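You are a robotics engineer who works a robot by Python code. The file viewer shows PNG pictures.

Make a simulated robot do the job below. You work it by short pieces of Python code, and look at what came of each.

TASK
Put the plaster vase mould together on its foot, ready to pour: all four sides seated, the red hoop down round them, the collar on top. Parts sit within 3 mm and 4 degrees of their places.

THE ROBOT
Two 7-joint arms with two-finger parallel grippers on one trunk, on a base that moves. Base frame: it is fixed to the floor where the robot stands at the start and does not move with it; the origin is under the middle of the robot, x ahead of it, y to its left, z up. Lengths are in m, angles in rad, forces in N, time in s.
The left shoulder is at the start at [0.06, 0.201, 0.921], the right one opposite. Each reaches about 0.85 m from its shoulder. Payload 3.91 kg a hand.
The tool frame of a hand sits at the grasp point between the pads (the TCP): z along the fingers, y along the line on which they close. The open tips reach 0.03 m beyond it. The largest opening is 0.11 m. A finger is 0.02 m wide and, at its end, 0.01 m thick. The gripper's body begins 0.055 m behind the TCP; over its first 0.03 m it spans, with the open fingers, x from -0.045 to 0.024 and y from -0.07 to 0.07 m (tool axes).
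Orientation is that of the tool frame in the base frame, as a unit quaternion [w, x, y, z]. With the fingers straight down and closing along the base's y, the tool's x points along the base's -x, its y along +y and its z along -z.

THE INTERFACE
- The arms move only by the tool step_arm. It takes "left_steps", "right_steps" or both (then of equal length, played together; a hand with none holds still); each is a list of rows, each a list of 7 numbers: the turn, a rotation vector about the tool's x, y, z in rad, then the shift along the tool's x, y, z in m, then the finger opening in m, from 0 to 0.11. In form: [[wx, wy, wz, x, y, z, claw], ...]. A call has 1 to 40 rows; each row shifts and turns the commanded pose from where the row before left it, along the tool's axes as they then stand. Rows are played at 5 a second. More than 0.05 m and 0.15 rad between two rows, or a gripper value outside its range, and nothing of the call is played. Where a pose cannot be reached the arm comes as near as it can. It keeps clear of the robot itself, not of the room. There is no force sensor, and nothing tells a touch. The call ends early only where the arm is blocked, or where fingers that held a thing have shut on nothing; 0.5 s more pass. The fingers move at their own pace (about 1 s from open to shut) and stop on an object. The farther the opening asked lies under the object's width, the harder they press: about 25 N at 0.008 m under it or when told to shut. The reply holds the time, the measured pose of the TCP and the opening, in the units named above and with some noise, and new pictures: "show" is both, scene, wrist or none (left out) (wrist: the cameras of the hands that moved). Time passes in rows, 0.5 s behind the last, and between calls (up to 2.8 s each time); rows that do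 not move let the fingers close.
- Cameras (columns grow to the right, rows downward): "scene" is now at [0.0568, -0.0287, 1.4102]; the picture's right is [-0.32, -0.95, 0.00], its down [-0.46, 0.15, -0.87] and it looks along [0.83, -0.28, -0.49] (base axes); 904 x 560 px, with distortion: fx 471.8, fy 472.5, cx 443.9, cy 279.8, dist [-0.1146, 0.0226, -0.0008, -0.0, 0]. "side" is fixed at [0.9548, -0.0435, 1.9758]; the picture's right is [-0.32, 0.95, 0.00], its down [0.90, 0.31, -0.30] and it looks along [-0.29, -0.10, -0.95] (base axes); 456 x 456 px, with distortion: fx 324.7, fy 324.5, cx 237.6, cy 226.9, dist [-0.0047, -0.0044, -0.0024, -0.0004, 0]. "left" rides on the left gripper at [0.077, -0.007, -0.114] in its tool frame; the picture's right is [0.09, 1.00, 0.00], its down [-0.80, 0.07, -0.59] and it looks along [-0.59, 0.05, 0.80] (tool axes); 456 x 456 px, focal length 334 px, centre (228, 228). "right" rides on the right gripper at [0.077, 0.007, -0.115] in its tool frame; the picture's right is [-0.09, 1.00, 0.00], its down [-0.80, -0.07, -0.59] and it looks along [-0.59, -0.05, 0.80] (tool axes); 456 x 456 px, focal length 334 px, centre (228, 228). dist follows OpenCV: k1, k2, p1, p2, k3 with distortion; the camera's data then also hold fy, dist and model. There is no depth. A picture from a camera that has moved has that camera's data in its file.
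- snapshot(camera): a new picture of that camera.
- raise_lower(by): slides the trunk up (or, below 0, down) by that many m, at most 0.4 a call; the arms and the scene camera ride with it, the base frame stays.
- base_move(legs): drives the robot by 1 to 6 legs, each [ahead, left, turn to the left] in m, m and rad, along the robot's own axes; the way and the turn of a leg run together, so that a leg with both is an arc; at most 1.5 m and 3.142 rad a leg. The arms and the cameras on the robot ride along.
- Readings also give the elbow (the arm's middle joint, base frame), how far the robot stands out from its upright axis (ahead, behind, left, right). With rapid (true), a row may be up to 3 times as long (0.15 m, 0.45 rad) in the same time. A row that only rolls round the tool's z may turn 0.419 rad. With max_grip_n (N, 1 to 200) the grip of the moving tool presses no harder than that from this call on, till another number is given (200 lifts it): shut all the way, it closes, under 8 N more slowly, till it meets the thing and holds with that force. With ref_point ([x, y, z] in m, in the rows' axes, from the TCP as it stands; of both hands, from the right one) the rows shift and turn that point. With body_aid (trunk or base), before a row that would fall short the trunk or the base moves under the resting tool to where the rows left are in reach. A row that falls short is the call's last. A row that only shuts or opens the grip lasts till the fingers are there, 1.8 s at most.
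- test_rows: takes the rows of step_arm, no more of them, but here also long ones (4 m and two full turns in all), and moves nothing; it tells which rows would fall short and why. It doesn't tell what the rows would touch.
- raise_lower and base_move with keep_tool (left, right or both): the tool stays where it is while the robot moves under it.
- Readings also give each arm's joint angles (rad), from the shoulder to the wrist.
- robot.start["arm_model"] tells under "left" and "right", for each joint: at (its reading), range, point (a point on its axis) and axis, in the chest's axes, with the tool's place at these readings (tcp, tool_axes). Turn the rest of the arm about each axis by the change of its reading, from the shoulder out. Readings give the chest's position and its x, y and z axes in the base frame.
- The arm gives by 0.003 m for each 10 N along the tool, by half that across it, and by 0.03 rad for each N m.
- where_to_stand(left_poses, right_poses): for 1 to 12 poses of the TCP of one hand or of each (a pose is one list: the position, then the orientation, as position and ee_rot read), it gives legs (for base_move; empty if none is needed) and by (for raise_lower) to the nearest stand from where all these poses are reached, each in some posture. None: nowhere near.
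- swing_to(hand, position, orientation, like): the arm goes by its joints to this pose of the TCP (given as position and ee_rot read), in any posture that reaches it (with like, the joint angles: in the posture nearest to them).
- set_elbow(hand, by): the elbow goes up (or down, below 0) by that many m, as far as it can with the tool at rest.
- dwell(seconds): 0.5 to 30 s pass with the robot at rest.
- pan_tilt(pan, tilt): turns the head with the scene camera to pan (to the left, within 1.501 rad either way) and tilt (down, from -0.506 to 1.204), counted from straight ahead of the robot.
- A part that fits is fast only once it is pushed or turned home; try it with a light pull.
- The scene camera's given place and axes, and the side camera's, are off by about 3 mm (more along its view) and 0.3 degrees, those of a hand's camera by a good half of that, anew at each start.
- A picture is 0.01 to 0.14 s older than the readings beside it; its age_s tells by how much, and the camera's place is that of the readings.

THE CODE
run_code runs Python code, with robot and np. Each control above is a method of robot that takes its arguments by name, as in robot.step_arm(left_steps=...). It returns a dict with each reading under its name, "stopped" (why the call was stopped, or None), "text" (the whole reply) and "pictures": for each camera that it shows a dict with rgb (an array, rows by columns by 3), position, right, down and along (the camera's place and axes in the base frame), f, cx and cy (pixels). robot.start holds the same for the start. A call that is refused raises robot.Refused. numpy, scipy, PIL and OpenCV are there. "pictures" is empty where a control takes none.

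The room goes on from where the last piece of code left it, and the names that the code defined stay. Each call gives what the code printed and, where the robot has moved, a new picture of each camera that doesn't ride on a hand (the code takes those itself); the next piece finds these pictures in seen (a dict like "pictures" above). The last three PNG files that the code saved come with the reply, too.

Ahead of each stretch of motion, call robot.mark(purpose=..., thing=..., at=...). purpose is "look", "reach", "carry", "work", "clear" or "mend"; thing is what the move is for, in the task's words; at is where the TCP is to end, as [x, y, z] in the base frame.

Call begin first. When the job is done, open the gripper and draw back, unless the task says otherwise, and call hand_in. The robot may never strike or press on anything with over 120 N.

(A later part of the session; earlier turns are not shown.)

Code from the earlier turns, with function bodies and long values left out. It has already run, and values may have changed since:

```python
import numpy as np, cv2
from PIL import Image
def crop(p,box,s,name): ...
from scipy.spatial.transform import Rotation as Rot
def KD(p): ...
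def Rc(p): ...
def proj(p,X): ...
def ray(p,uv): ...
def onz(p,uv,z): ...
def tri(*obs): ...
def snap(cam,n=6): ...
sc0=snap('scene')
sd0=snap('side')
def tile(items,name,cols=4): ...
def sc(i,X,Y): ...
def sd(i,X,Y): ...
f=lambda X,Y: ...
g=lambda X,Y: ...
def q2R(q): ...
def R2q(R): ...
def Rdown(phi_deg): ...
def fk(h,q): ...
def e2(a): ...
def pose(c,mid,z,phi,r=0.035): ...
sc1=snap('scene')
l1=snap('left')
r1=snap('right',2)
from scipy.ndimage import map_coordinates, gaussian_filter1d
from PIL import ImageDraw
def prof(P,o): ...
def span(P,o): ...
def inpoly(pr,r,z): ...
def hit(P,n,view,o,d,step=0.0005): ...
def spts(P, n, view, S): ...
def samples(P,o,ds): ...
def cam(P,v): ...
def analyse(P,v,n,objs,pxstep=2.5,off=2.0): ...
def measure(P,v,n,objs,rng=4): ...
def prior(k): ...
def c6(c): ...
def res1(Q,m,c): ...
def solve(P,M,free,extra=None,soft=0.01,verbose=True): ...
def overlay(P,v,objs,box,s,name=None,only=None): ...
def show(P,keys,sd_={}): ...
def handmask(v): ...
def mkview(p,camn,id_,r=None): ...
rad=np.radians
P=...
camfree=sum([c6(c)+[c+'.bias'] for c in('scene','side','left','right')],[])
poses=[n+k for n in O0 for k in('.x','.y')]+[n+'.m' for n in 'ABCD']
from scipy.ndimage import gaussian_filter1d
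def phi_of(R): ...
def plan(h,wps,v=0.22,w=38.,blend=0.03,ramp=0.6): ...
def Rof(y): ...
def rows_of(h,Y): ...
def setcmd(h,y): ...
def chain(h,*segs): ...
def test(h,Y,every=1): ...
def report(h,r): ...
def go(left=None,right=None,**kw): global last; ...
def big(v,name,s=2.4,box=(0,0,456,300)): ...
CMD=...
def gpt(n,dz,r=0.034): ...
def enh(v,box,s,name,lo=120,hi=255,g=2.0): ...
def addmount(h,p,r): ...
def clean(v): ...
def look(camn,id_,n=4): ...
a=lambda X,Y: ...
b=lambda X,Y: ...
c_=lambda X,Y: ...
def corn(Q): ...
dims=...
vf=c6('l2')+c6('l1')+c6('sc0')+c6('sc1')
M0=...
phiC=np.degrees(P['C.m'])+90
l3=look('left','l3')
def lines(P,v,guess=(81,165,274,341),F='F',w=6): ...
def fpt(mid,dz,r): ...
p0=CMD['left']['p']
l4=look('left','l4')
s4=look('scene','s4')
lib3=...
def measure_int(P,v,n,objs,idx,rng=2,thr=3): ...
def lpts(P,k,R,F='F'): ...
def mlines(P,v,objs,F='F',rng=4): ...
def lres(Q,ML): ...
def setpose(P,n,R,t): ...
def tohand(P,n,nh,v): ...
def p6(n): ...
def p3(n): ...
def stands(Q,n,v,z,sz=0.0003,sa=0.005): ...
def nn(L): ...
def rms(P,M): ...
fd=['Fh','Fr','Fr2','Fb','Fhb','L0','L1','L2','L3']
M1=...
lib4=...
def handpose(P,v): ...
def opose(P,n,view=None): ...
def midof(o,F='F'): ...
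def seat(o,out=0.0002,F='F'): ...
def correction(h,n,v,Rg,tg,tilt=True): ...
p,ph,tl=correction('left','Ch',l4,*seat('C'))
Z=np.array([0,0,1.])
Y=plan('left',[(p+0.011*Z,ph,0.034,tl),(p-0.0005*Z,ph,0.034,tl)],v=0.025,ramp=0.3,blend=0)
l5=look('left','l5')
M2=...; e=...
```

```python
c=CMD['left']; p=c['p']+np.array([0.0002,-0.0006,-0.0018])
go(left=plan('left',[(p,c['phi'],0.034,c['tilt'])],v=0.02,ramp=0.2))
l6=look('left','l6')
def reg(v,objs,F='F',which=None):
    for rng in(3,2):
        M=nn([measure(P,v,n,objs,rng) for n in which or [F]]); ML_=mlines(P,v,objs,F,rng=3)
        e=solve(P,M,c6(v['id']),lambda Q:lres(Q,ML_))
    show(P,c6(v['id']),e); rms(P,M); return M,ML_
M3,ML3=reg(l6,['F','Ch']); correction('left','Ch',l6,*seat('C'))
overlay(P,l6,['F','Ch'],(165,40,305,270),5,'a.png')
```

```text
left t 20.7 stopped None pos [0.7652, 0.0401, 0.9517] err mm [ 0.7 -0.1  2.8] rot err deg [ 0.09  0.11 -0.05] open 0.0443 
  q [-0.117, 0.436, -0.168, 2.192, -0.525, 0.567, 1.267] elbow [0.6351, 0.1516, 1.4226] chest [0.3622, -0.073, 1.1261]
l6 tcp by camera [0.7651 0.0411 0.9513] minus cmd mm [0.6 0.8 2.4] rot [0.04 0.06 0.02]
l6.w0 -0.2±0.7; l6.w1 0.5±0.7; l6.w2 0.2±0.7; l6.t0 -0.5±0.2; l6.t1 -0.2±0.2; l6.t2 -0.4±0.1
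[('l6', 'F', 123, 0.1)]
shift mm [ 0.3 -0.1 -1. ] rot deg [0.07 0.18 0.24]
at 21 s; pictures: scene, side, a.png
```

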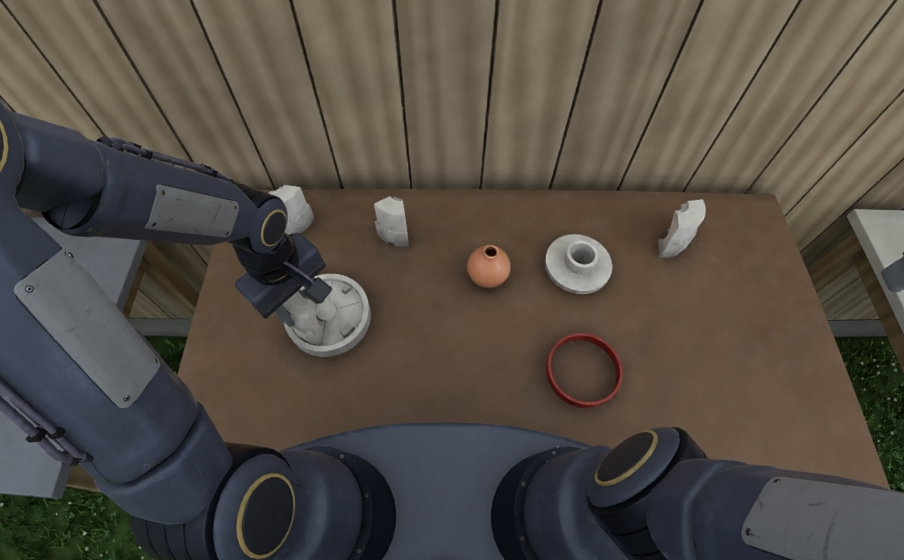

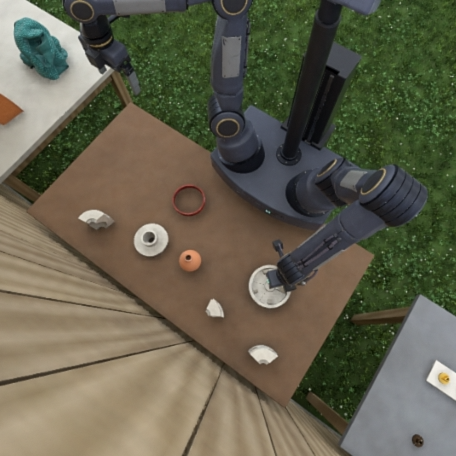

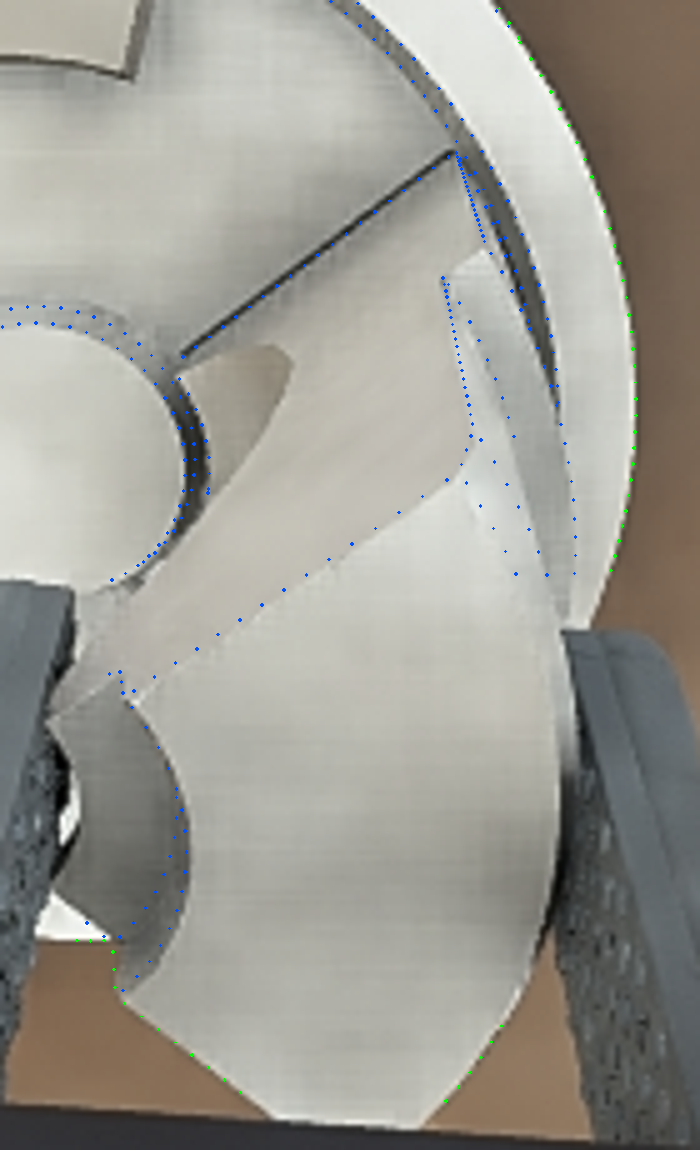

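```python
R,t=opose(P,'Ch',l6); P['Cf.x'],P['Cf.y'],P['Cf.m']=t[0],t[1],np.arctan2(R[1,0],R[0,0]); P['Fh']=0.0215; P['Fhb']=0.025
c=CMD['left']; phiB=np.degrees(P['B.m'])+90; rB=0.033
Y1=chain('left',('grip',0.062),([(c['p']+0.062*Z,c['phi'],0.062),(gpt('B',0.085,rB),phiB,0.068),(gpt('B',0.052,rB),phiB,0.068)],dict(v=0.16,blend=0.015,ramp=0.4)))
Y2=chain('left',([(c['p']+0.062*Z,c['phi'],0.062),(gpt('B',0.085,rB),phiB,0.068),(gpt('B',0.0,rB),phiB,0.068)],),([(gpt('B',0.06,rB),phiB-10,0.04),(fpt(307.4,0.025,rB),37.4,0.04),(fpt(307.4,0,rB),37.4,0.04)],))
test('left',Y2,2)
robot.mark(purpose='clear',thing='first mould side',at=(c['p']+0.06*Z).tolist())
go(left=Y1[:1])
robot.mark(purpose='reach',thing='second mould side',at=gpt('B',0,rB).tolist())
print(np.round(Y1[:,:3]-c['p'],4)[:7])
go(left=Y1[1:])
l7=look('left','l7'); big(l7,'a.png')
P['B2.x'],P['B2.y'],P['B2.m']=P['B.x'],P['B.y'],P['B.m']
def locate(v,n,objs=None,free=None,rngs=(5,3,2),extra=None):
    for rng in rngs:
        M=nn([measure(P,v,n,objs or [n],rng)]); e=solve(P,M,free or p3(n),extra)
    show(P,free or p3(n),e); rms(P,M); return M
show(P,p3('B')); M7=locate(l7,'B2',free=p3('B2')+['sB'])
overlay(P,l7,['B2'],(160,30,300,230),5,'b.png')
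```

```text
42 rows: every row is in reach
left t 21.5 stopped None pos [0.7638, 0.0403, 0.9495] err mm [-0.7  0.1  0.6] rot err deg [ 0.17  0.25 -0.05] open 0.0624 
  q [-0.119, 0.443, -0.171, 2.196, -0.529, 0.56, 1.271] elbow [0.6403, 0.1511, 1.4199] chest [0.3627, -0.0731, 1.1258]
[[ 0.      0.      0.    ]
 [ 0.     -0.      0.0076]
 [ 0.0001 -0.0001  0.0303]
 [ 0.0036 -0.0041  0.0555]
 [ 0.0194 -0.0221  0.0623]
 [ 0.0393 -0.0449  0.063 ]
 [ 0.0594 -0.0678  0.0635]]
left t 24.6 stopped None pos [0.9222, -0.1404, 0.9812] err mm [-0.2 -0.3 -0.6] rot err deg [ 0.26 -0.01  0.08] open 0.0667 
  q [-0.302, 0.904, -0.089, 1.328, -0.321, 1.021, 1.59] elbow [0.7175, 0.0322, 1.3499] chest [0.3641, -0.0729, 1.1264]
l7 tcp by camera [ 0.9223 -0.1404  0.983 ] minus cmd mm [-0.1 -0.3  1.2] rot [ 0.26 -0.16  0.04]
B.x 947.9±0.0; B.y -161.0±0.0; B.m 140.6±0.0
B2.x 946.5±0.1; B2.y -159.9±0.2; B2.m 139.6±0.2; sB 68.9±0.3
[('l7', 'B2', 131, 0.29)]
at 25 s; pictures: scene, side, a.png, b.png
```

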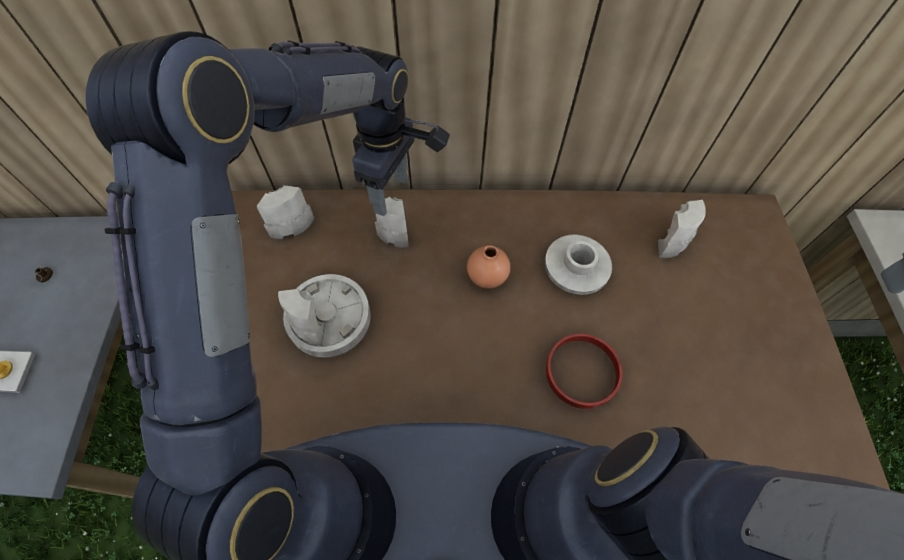

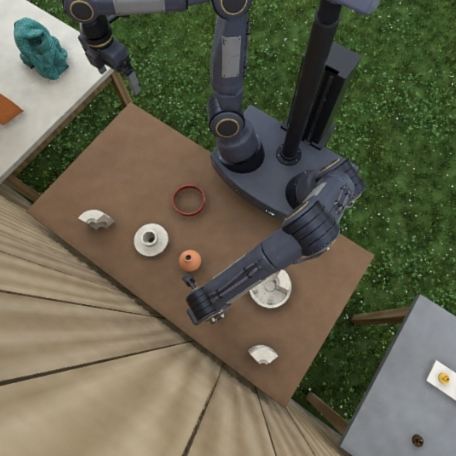

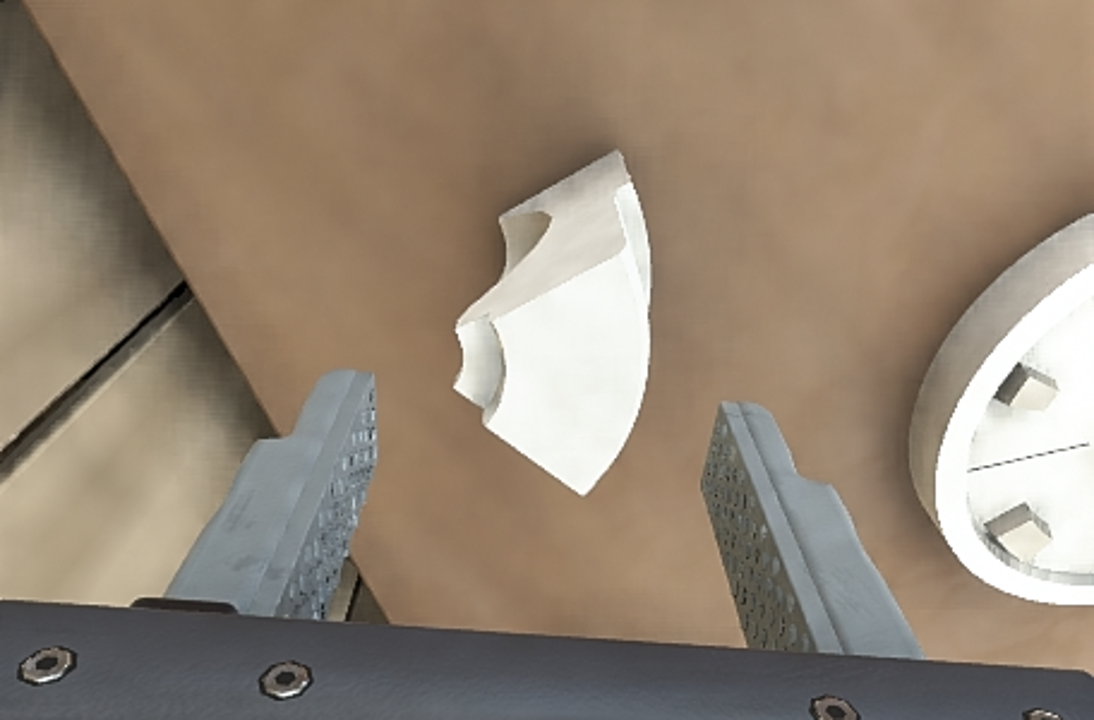

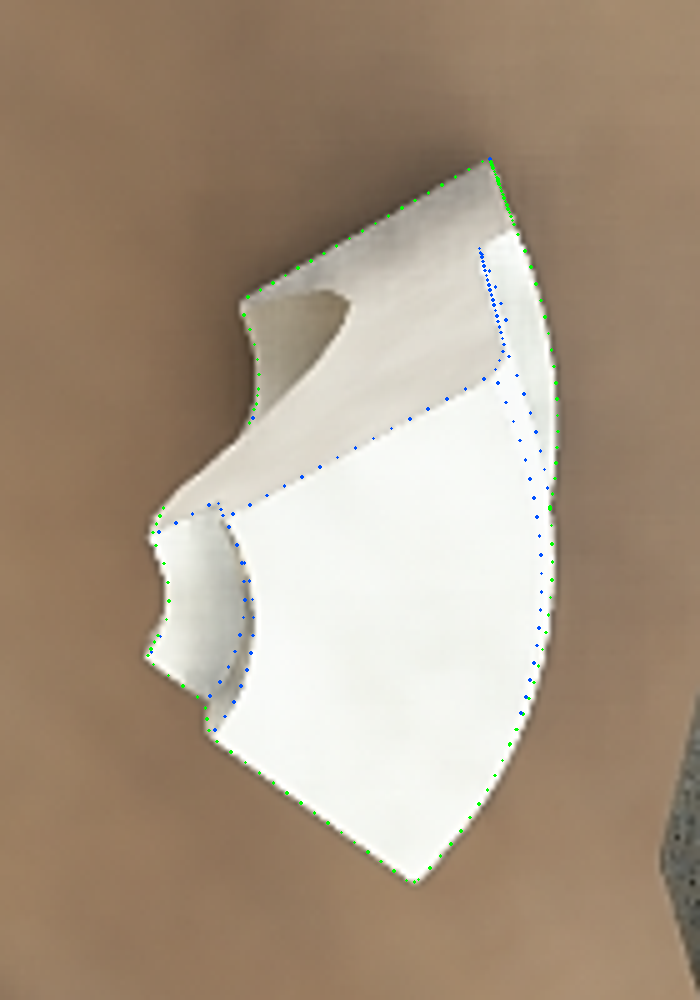

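```python
P['sB']=rad(68)
M7=locate(l7,'B2',free=p3('B2')+c6('l7'),rngs=(2,))
def grasp_target(h,v,n,r,side=+1,dz=-0.001):
    Rh,th=handpose(P,v); c=CMD[h]; g=gpt(n,dz,r); dphi=(np.degrees(P[n+'.m'])+90*side-phi_of(Rh)+180)%360-180
    print('shift',np.round(1000*(g-th),1),'dphi',round(dphi,2)); return c['p']+g-th,c['phi']+dphi
p,ph=grasp_target('left',l7,'B2',0.0327)
go(left=chain('left',([(p,ph,0.06)],dict(v=0.1,ramp=0.4)),('grip',0.034)))
l8=look('left','l8'); tohand(P,'B2','Bh',l8); show(P,p6('Bh'))
M8=locate(l8,'Bh',free=p6('Bh'),extra=lambda Q:stands(Q,'Bh',l8,Q['zT'],0.001,0.01))
overlay(P,l8,['Bh'],(100,30,350,300),4,'a.png')
```

```text
B2.x 946.4±0.4; B2.y -160.3±0.5; B2.m 139.7±0.2; l7.w0 -0.0±0.8; l7.w1 -0.2±0.8; l7.w2 -0.2±0.8; l7.t0 -0.0±0.4; l7.t1 -0.5±0.4; l7.t2 0.7±0.3
[('l7', 'B2', 131, 0.23)]
shift [ -0.8   1.2 -53.3] dphi -0.9
left t 26.5 stopped None pos [0.9222, -0.1385, 0.9282] err mm [ 0.6  0.3 -0.3] rot err deg [-0.05  0.1   0.11] open 0.0434 
  q [-0.269, 0.991, -0.098, 1.349, -0.326, 0.908, 1.576] elbow [0.7364, 0.0229, 1.3267] chest [0.3642, -0.073, 1.1264]
l8 tcp by camera [ 0.9222 -0.1385  0.9288] minus cmd mm [0.7 0.3 0.3] rot [-0.08  0.16  0.06]
Bh.x 0.8±0.0; Bh.y 32.7±0.0; Bh.z -88.2±0.0; Bh.m -90.0±0.0; Bh.a 0.1±0.0; Bh.b 0.2±0.0
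Bh.x 0.6±0.2; Bh.y 32.9±0.2; Bh.z -88.0±0.5; Bh.m -90.3±0.3; Bh.a 0.0±0.2; Bh.b 0.1±0.3
[('l8', 'Bh', 74, 0.12)]
at 27 s; pictures: scene, side, a.png
```

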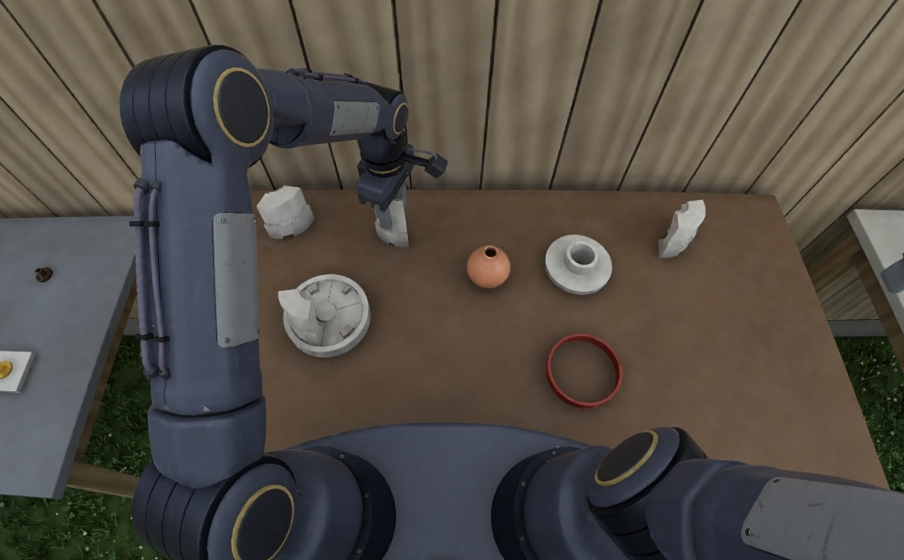

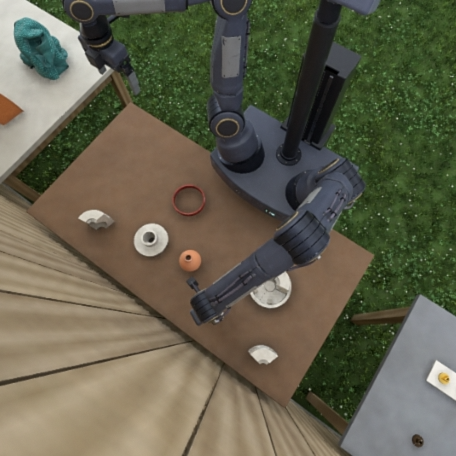

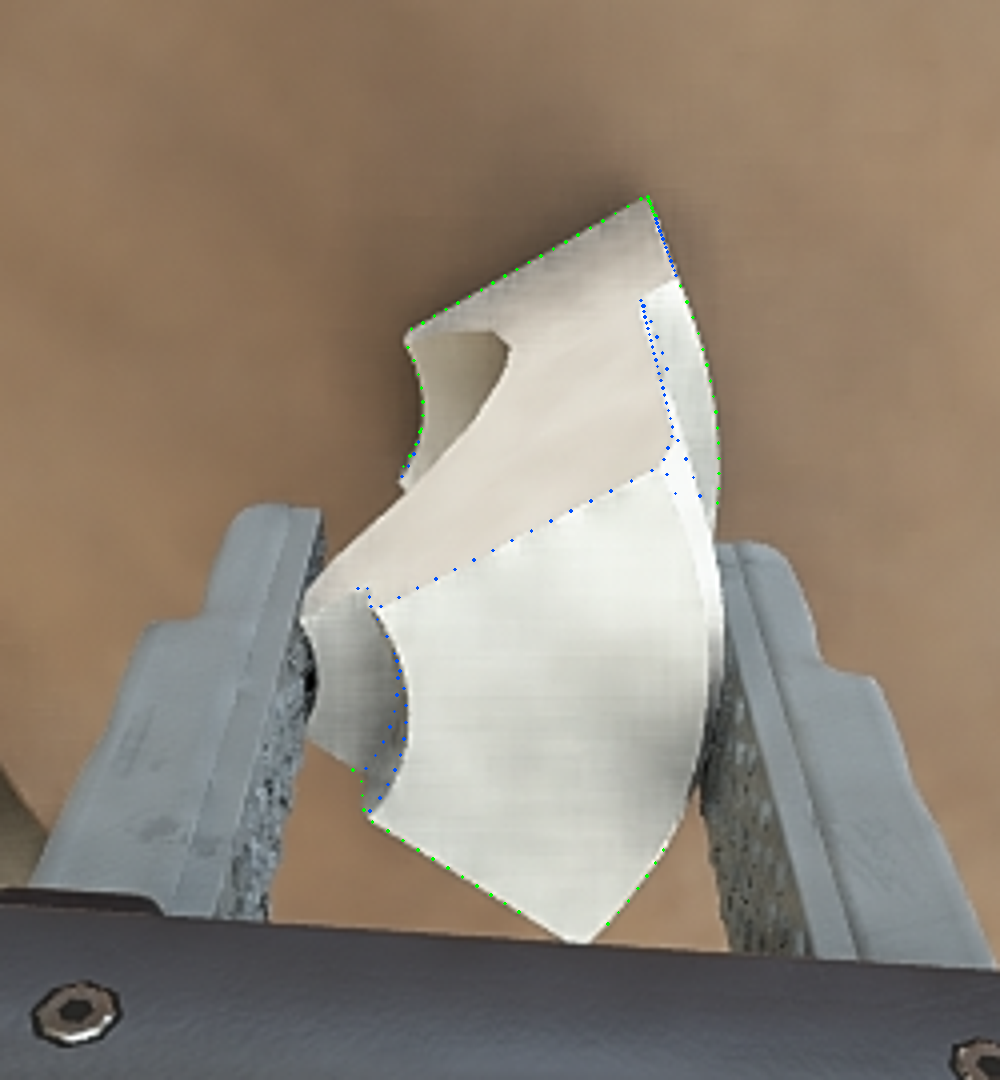

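```python
def hand_for(n,Rg,tg,near):
    t=np.array([P[n+'.x'],P[n+'.y'],P[n+'.z']]); ph=np.degrees(np.arctan2(Rg[1,0],Rg[0,0])-P[n+'.m']); ph=near+(ph-near+180)%360-180
    return tg-Rot.from_rotvec([0,0,rad(ph)]).apply(t),ph
pg,pg_phi=hand_for('Bh',*seat('B'),37); print(pg,pg_phi)
c=CMD['left']; o=e2(np.degrees(midof('B')))
robot.mark(purpose='carry',thing='second mould side',at=pg.tolist())
Y=plan('left',[(c['p']+0.045*Z,c['phi']-4,0.034),(pg+0.03*Z+0.015*o,pg_phi+2,0.034),(pg+0.02*Z,pg_phi,0.034)],v=0.12,w=41,blend=0.02,ramp=0.5)
go(left=Y)
l9=look('left','l9')
M9,ML9=reg(l9,['F','Cf','Bh']); correction('left','Bh',l9,*seat('B'))
overlay(P,l9,['F','Cf','Bh'],(0,0,305,275),3.8,'a.png')
```

```text
[ 0.8035 -0.0133  0.9501] 37.66425581771827
left t 32.5 stopped None pos [0.804, -0.0136, 0.9712] err mm [ 0.5 -0.3  1.1] rot err deg [ 0.36  0.36 -0.11] open 0.0434 
  q [0.349, 0.6, 0.583, 1.995, -0.883, 0.925, -1.391] elbow [0.6907, 0.2043, 1.365] chest [0.3631, -0.0726, 1.1252]
l9 tcp by camera [ 0.8044 -0.0126  0.9693] minus cmd mm [ 0.9  0.7 -0.7] rot [ 0.33  0.33 -0.24]
l9.w0 -0.7±0.7; l9.w1 -0.7±0.7; l9.w2 0.2±0.8; l9.t0 0.7±0.2; l9.t1 -0.1±0.2; l9.t2 -1.3±0.2
[('l9', 'F', 75, 0.19)]
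shift mm [ -2.2  -0.8 -20.2] rot deg [-0.31 -0.38  0.21]
at 33 s; pictures: scene, side, a.png
```

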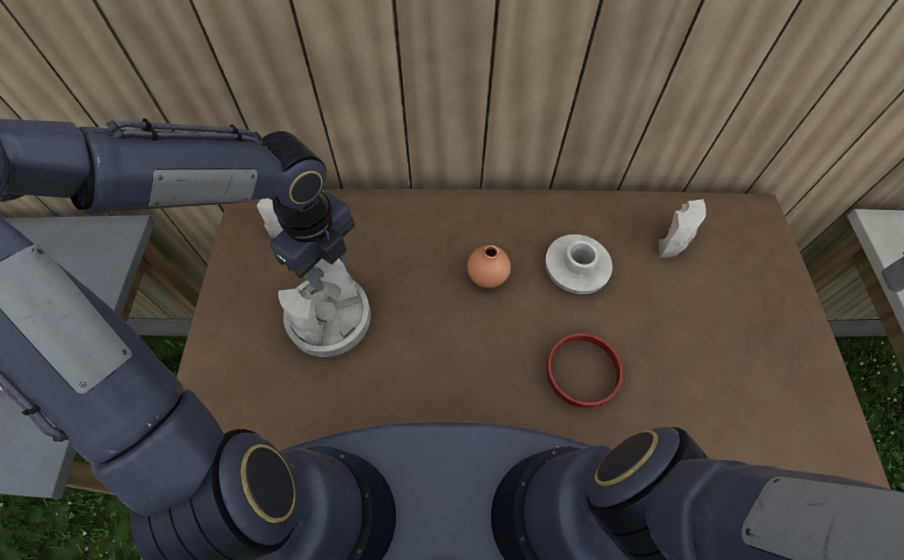

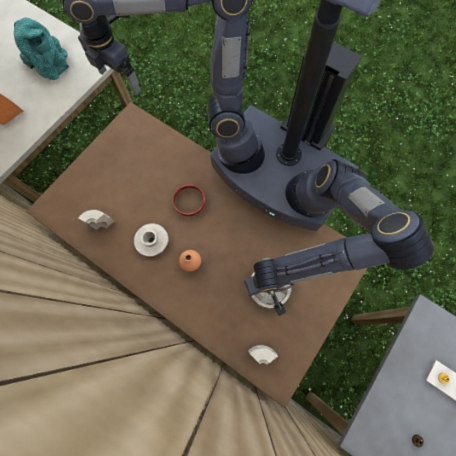

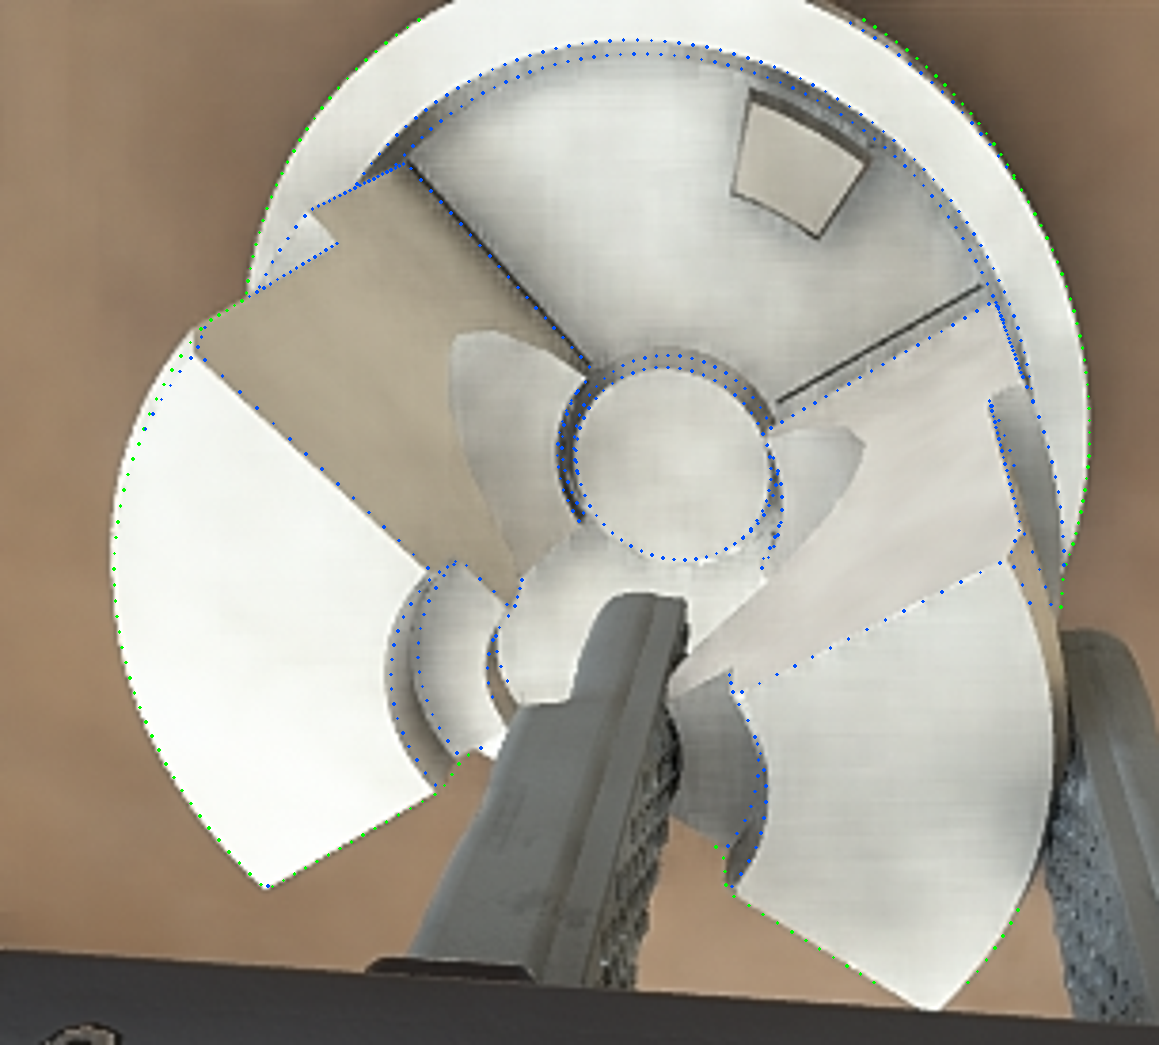

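```python
p,ph,tl=correction('left','Bh',l9,*seat('B',0.0003))
go(left=plan('left',[(p+0.011*Z,ph,0.034,tl),(p-0.001*Z,ph,0.034,tl)],v=0.025,ramp=0.3,blend=0))
l10=look('left','l10')
M10,ML10=reg(l10,['F','Cf','Bh']); correction('left','Bh',l10,*seat('B'))
overlay(P,l10,['F','Cf','Bh'],(0,0,305,275),3.8,'a.png')
```

```text
shift mm [ -2.2  -0.9 -20.2] rot deg [-0.31 -0.38  0.21]
left t 33.9 stopped None pos [0.8018, -0.014, 0.9507] err mm [0.5 0.2 1.8] rot err deg [0.02 0.16 0.3 ] open 0.0434 
  q [0.342, 0.635, 0.545, 2.019, -0.942, 0.857, -1.337] elbow [0.7033, 0.2011, 1.3552] chest [0.363, -0.0726, 1.1253]
l10 tcp by camera [ 0.8027 -0.0136  0.9518] minus cmd mm [1.4 0.7 3. ] rot [0.   0.05 0.12]
l10.w0 -0.8±0.7; l10.w1 -0.1±0.7; l10.w2 -0.0±0.7; l10.t0 -0.0±0.2; l10.t1 -0.9±0.2; l10.t2 0.2±0.2
[('l10', 'F', 75, 0.2)]
shift mm [ 0.1 -0.3 -1. ] rot deg [ 0.31  0.28 -0.33]
at 34 s; pictures: scene, side, a.png
```

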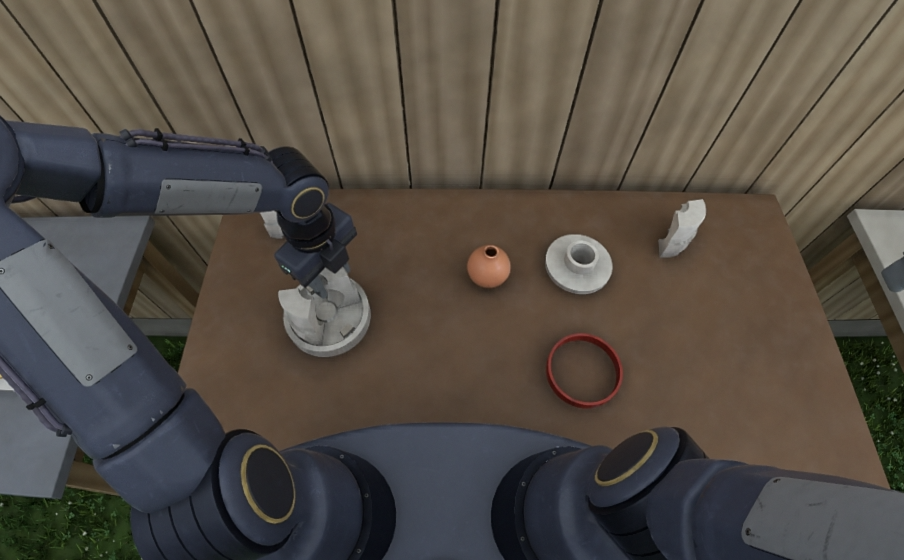

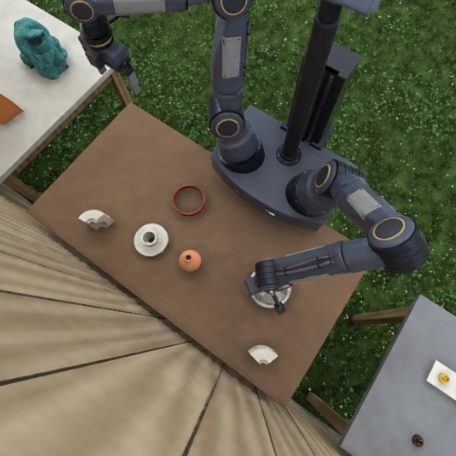

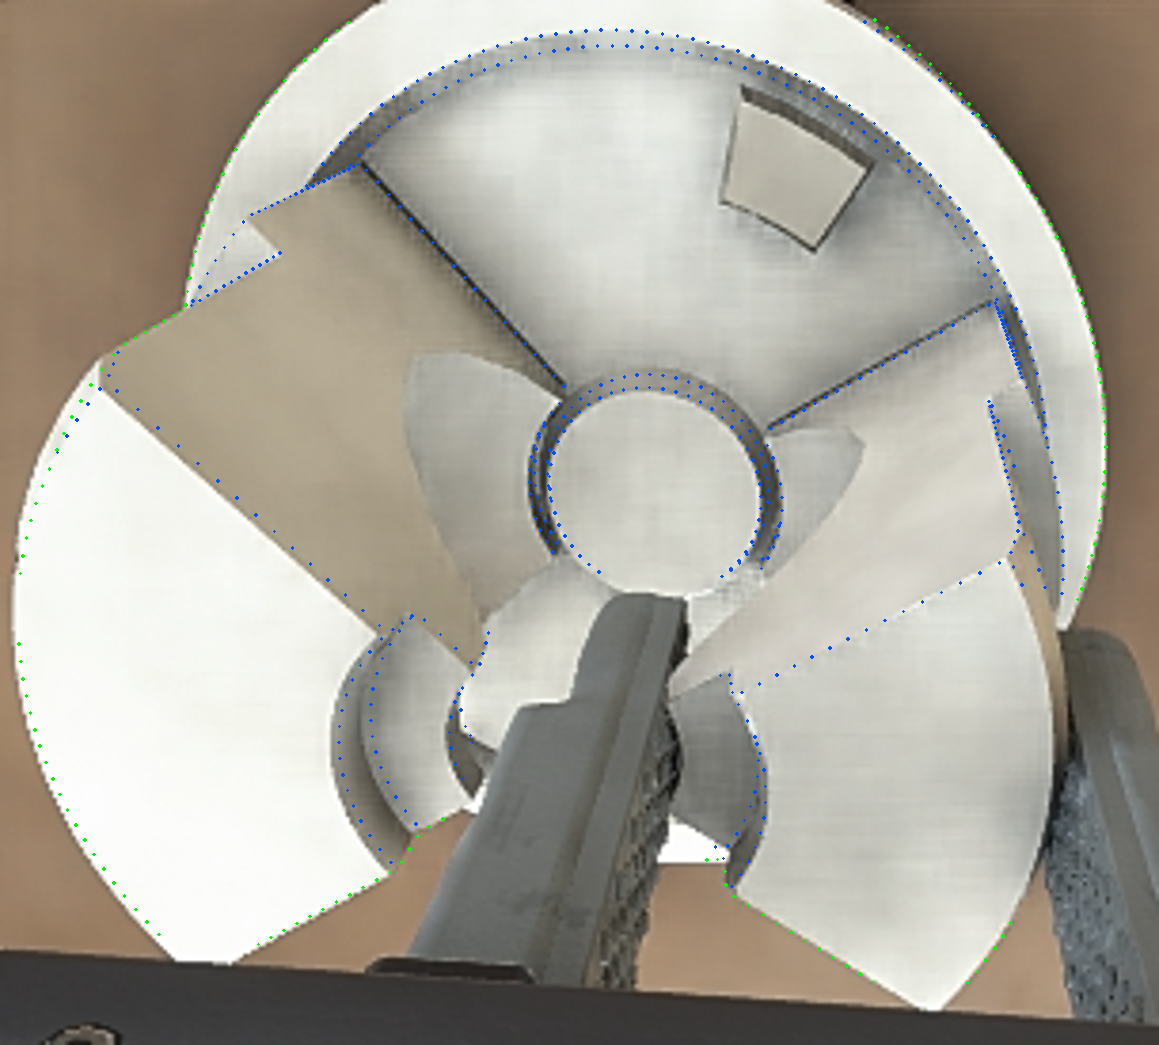

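```python
def fix(o,v):
    R,t=opose(P,o+'h',v); P[o+'f.x'],P[o+'f.y'],P[o+'f.m']=t[0],t[1],np.arctan2(R[1,0],R[0,0])
fix('B',l10)
c=CMD['left']; phiA=np.degrees(P['A.m'])+90; rA=0.0317
Y1=chain('left',('grip',0.052),([(c['p']+0.062*Z,c['phi'],0.052),(gpt('A',0.085,rA),phiA,0.07),(gpt('A',0.052,rA),phiA,0.07)],dict(v=0.15,blend=0.012,ramp=0.4)))
Y2=chain('left',([(c['p']+0.062*Z,c['phi'],0.062),(gpt('A',0.085,rA),phiA,0.068),(gpt('A',0.0,rA),phiA,0.068)],),([(gpt('A',0.05,rA),phiA+5,0.04),(fpt(31.6,0.025,rA+0.03),301.6,0.04),(fpt(31.6,0,rA),301.6,0.04)],))
test('left',Y2,2)
print(np.round(Y1[:,:3]-c['p'],4)[:7])
```

```text
48 rows: every row is in reach
[[ 0.      0.      0.    ]
 [ 0.     -0.      0.0074]
 [ 0.      0.      0.0296]
 [ 0.0007  0.0002  0.0557]
 [ 0.0056  0.0019  0.0621]
 [ 0.0117  0.0039  0.0622]
 [ 0.0178  0.006   0.0623]]
at 34 s; pictures: scene, side
```

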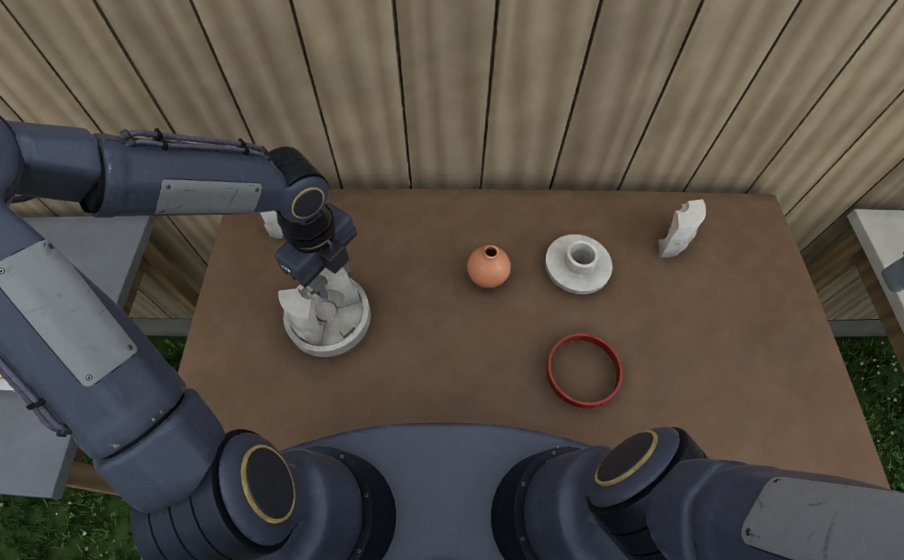

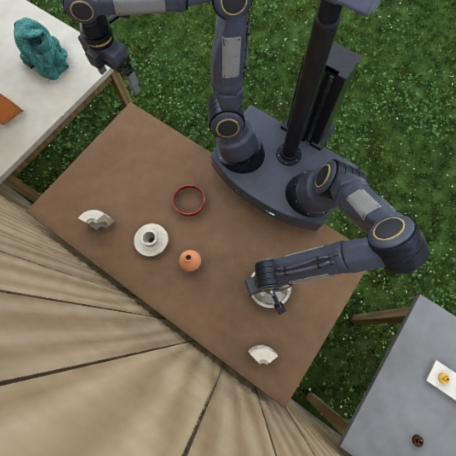

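```python
phiA=np.degrees(P['A.m'])-90
Y1=chain('left',('grip',0.052),([(c['p']+0.062*Z,c['phi'],0.052),(gpt('A',0.085,rA),phiA,0.07),(gpt('A',0.052,rA),phiA,0.07)],dict(v=0.15,blend=0.012,ramp=0.4)))
Y2=chain('left',([(c['p']+0.062*Z,c['phi'],0.062),(gpt('A',0.085,rA),phiA,0.068),(gpt('A',0.0,rA),phiA,0.068)],),([(gpt('A',0.05,rA),phiA+5,0.04),(fpt(31.6,0.025,rA+0.03),301.6,0.04),(fpt(31.6,0,rA),304,0.04)],))
tx=robot.test_rows(left_steps=rows_of('left',Y2[::-1][::2][::-1]))['text']; print(tx)
print(np.round(Y1[:,:3]-c['p'],4)[:6])
if 'every row is in reach' in tx:
    robot.mark(purpose='clear',thing='second mould side',at=(c['p']+0.06*Z).tolist())
    go(left=Y1[:1])
    robot.mark(purpose='reach',thing='third mould side',at=gpt('A',0,rA).tolist())
    go(left=Y1[1:])
    l11=look('left','l11'); big(l11,'a.png')
    P['A2.x'],P['A2.y'],P['A2.m']=P['A.x'],P['A.y'],P['A.m']
    show(P,p3('A')); M11=locate(l11,'A2',free=p3('A2')+c6('l11'))
    overlay(P,l11,['A2'],(150,20,310,240),5,'b.png')
```

```text
every row is in reach
[[ 0.      0.      0.    ]
 [-0.      0.      0.0074]
 [ 0.      0.      0.0296]
 [ 0.0027  0.0009  0.0557]
 [ 0.0207  0.007   0.0624]
 [ 0.0435  0.0147  0.0629]]
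left t 34.7 stopped None pos [0.8027, -0.0146, 0.9481] err mm [ 1.4 -0.4 -0.8] rot err deg [0.31 0.02 0.05] open 0.0523 
  q [0.339, 0.641, 0.541, 2.019, -0.946, 0.857, -1.332] elbow [0.7005, 0.2001, 1.3553] chest [0.3632, -0.0726, 1.1251]
left t 38.0 stopped None pos [1.0026, 0.0542, 0.9819] err mm [0.3 0.5 0.1] rot err deg [-0.07 -0.09  0.08] open 0.0695 
  q [0.332, 0.841, 0.356, 1.225, -0.674, 1.164, -0.85] elbow [0.7459, 0.1888, 1.3133] chest [0.3627, -0.0723, 1.1264]
l11 tcp by camera [1.0042 0.0535 0.9815] minus cmd mm [ 1.9 -0.2 -0.4] rot [-0.2  -0.17  0.12]
A.x 1033.1±0.0; A.y 61.2±0.0; A.m 193.7±0.0
A2.x 1032.8±0.4; A2.y 59.2±0.5; A2.m 193.5±0.2; l11.w0 -0.1±0.8; l11.w1 0.3±0.8; l11.w2 0.2±0.8; l11.t0 0.0±0.4; l11.t1 0.2±0.4; l11.t2 -0.3±0.3
[('l11', 'A2', 124, 0.19)]
at 38 s; pictures: scene, side, a.png, b.png
```

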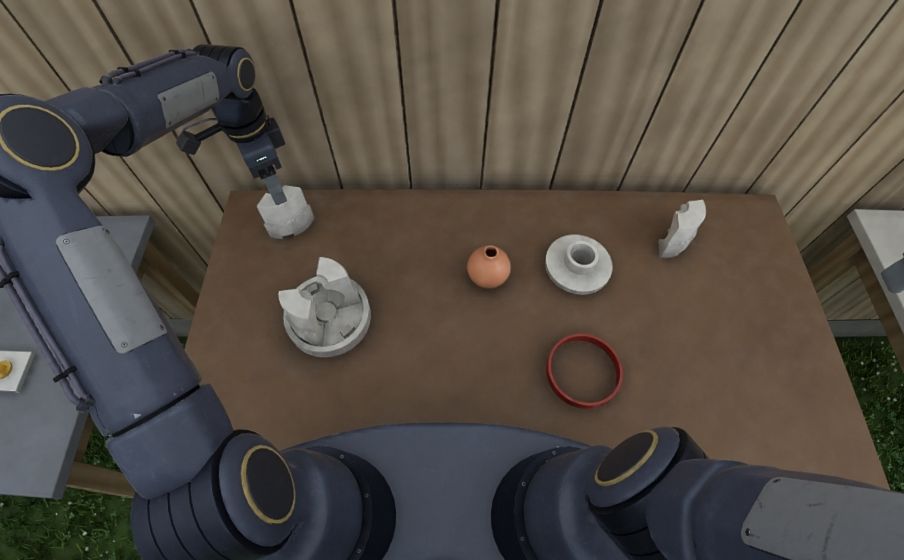

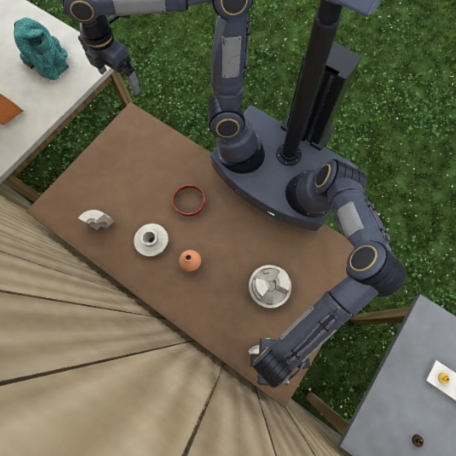

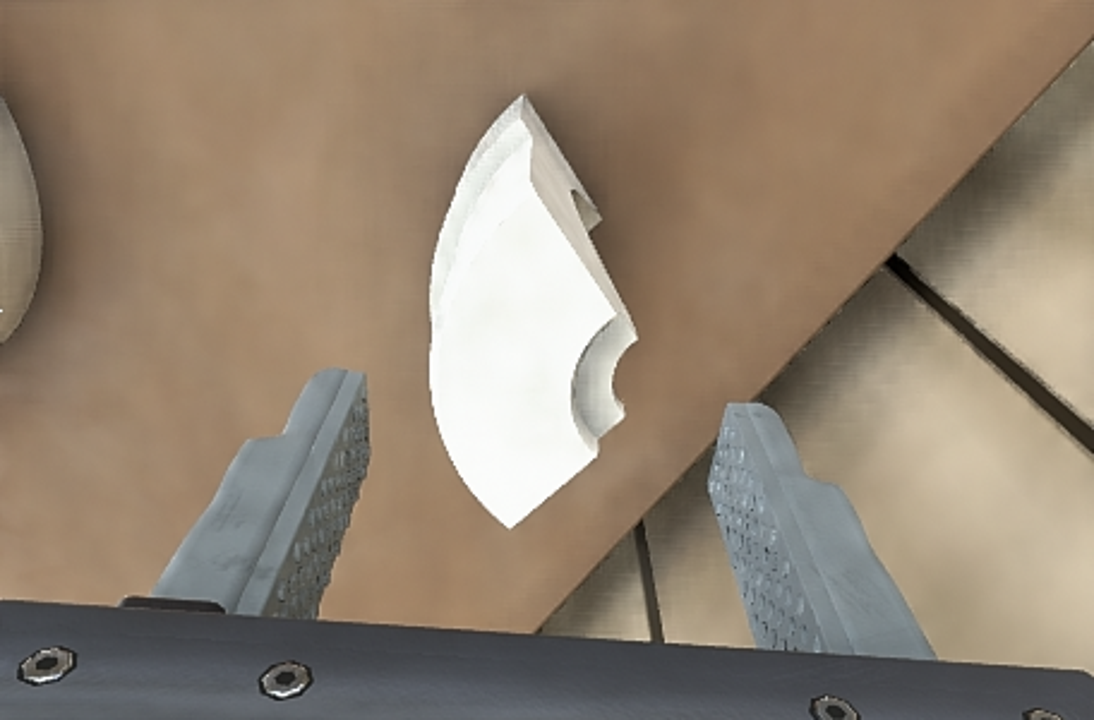

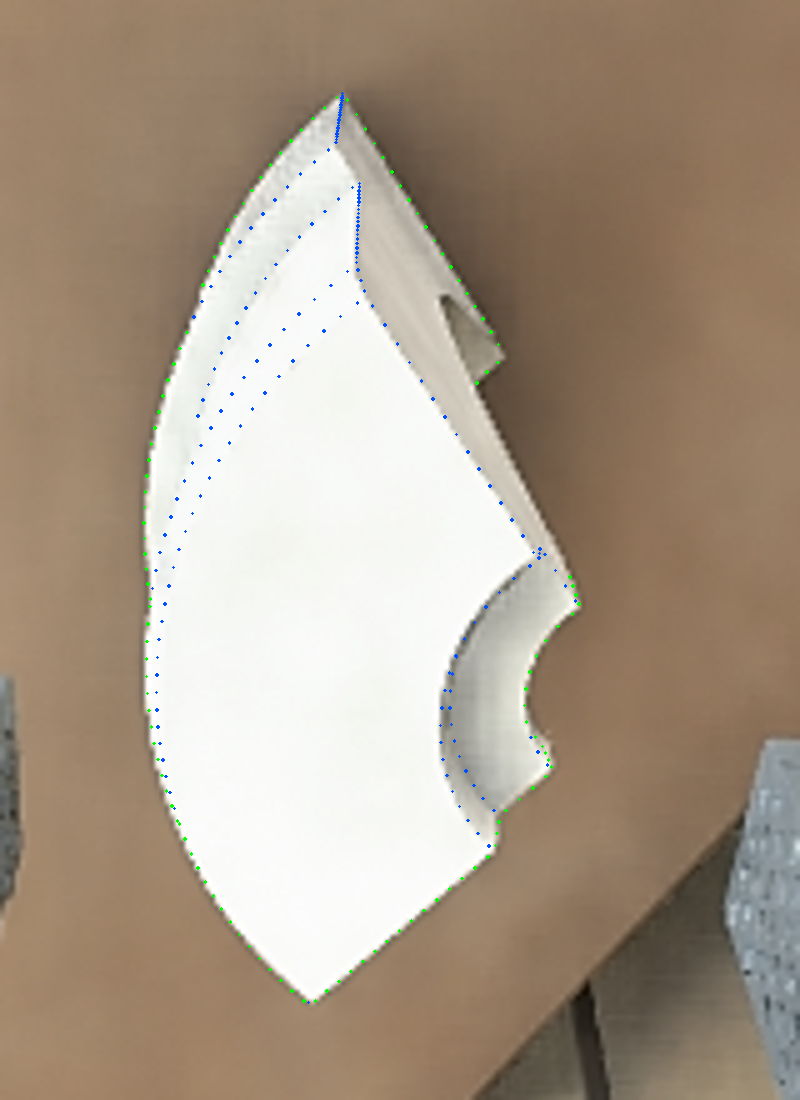

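```python
def boxov(v,s,box,name,xs=(-0.01,0.01),z1=0.026):
    im=Image.fromarray(v['rgb']).crop(box); im=im.resize((int(im.width*s),int(im.height*s)),Image.BICUBIC); D=ImageDraw.Draw(im)
    Rh,th=handpose(P,v); c=cam(P,v)
    for sg in(-1,1):
        for x in xs:
            X=np.array([(x,sg*v['op']/2,-z) for z in np.arange(z1,-0.04,-0.004)])
            for a,b in (proj(c,X@Rh.T+th)-box[:2])*s: D.ellipse((a-1.5,b-1.5,a+1.5,b+1.5),fill=(255,0,0))
    im.save(name)
boxov(l11,5,(85,140,385,280),'a.png'); boxov(l1,4,(20,135,456,285),'b.png'); boxov(r1,4,(0,135,436,285),'c.png')
```

```text
at 38 s; pictures: a.png, b.png, c.png
```

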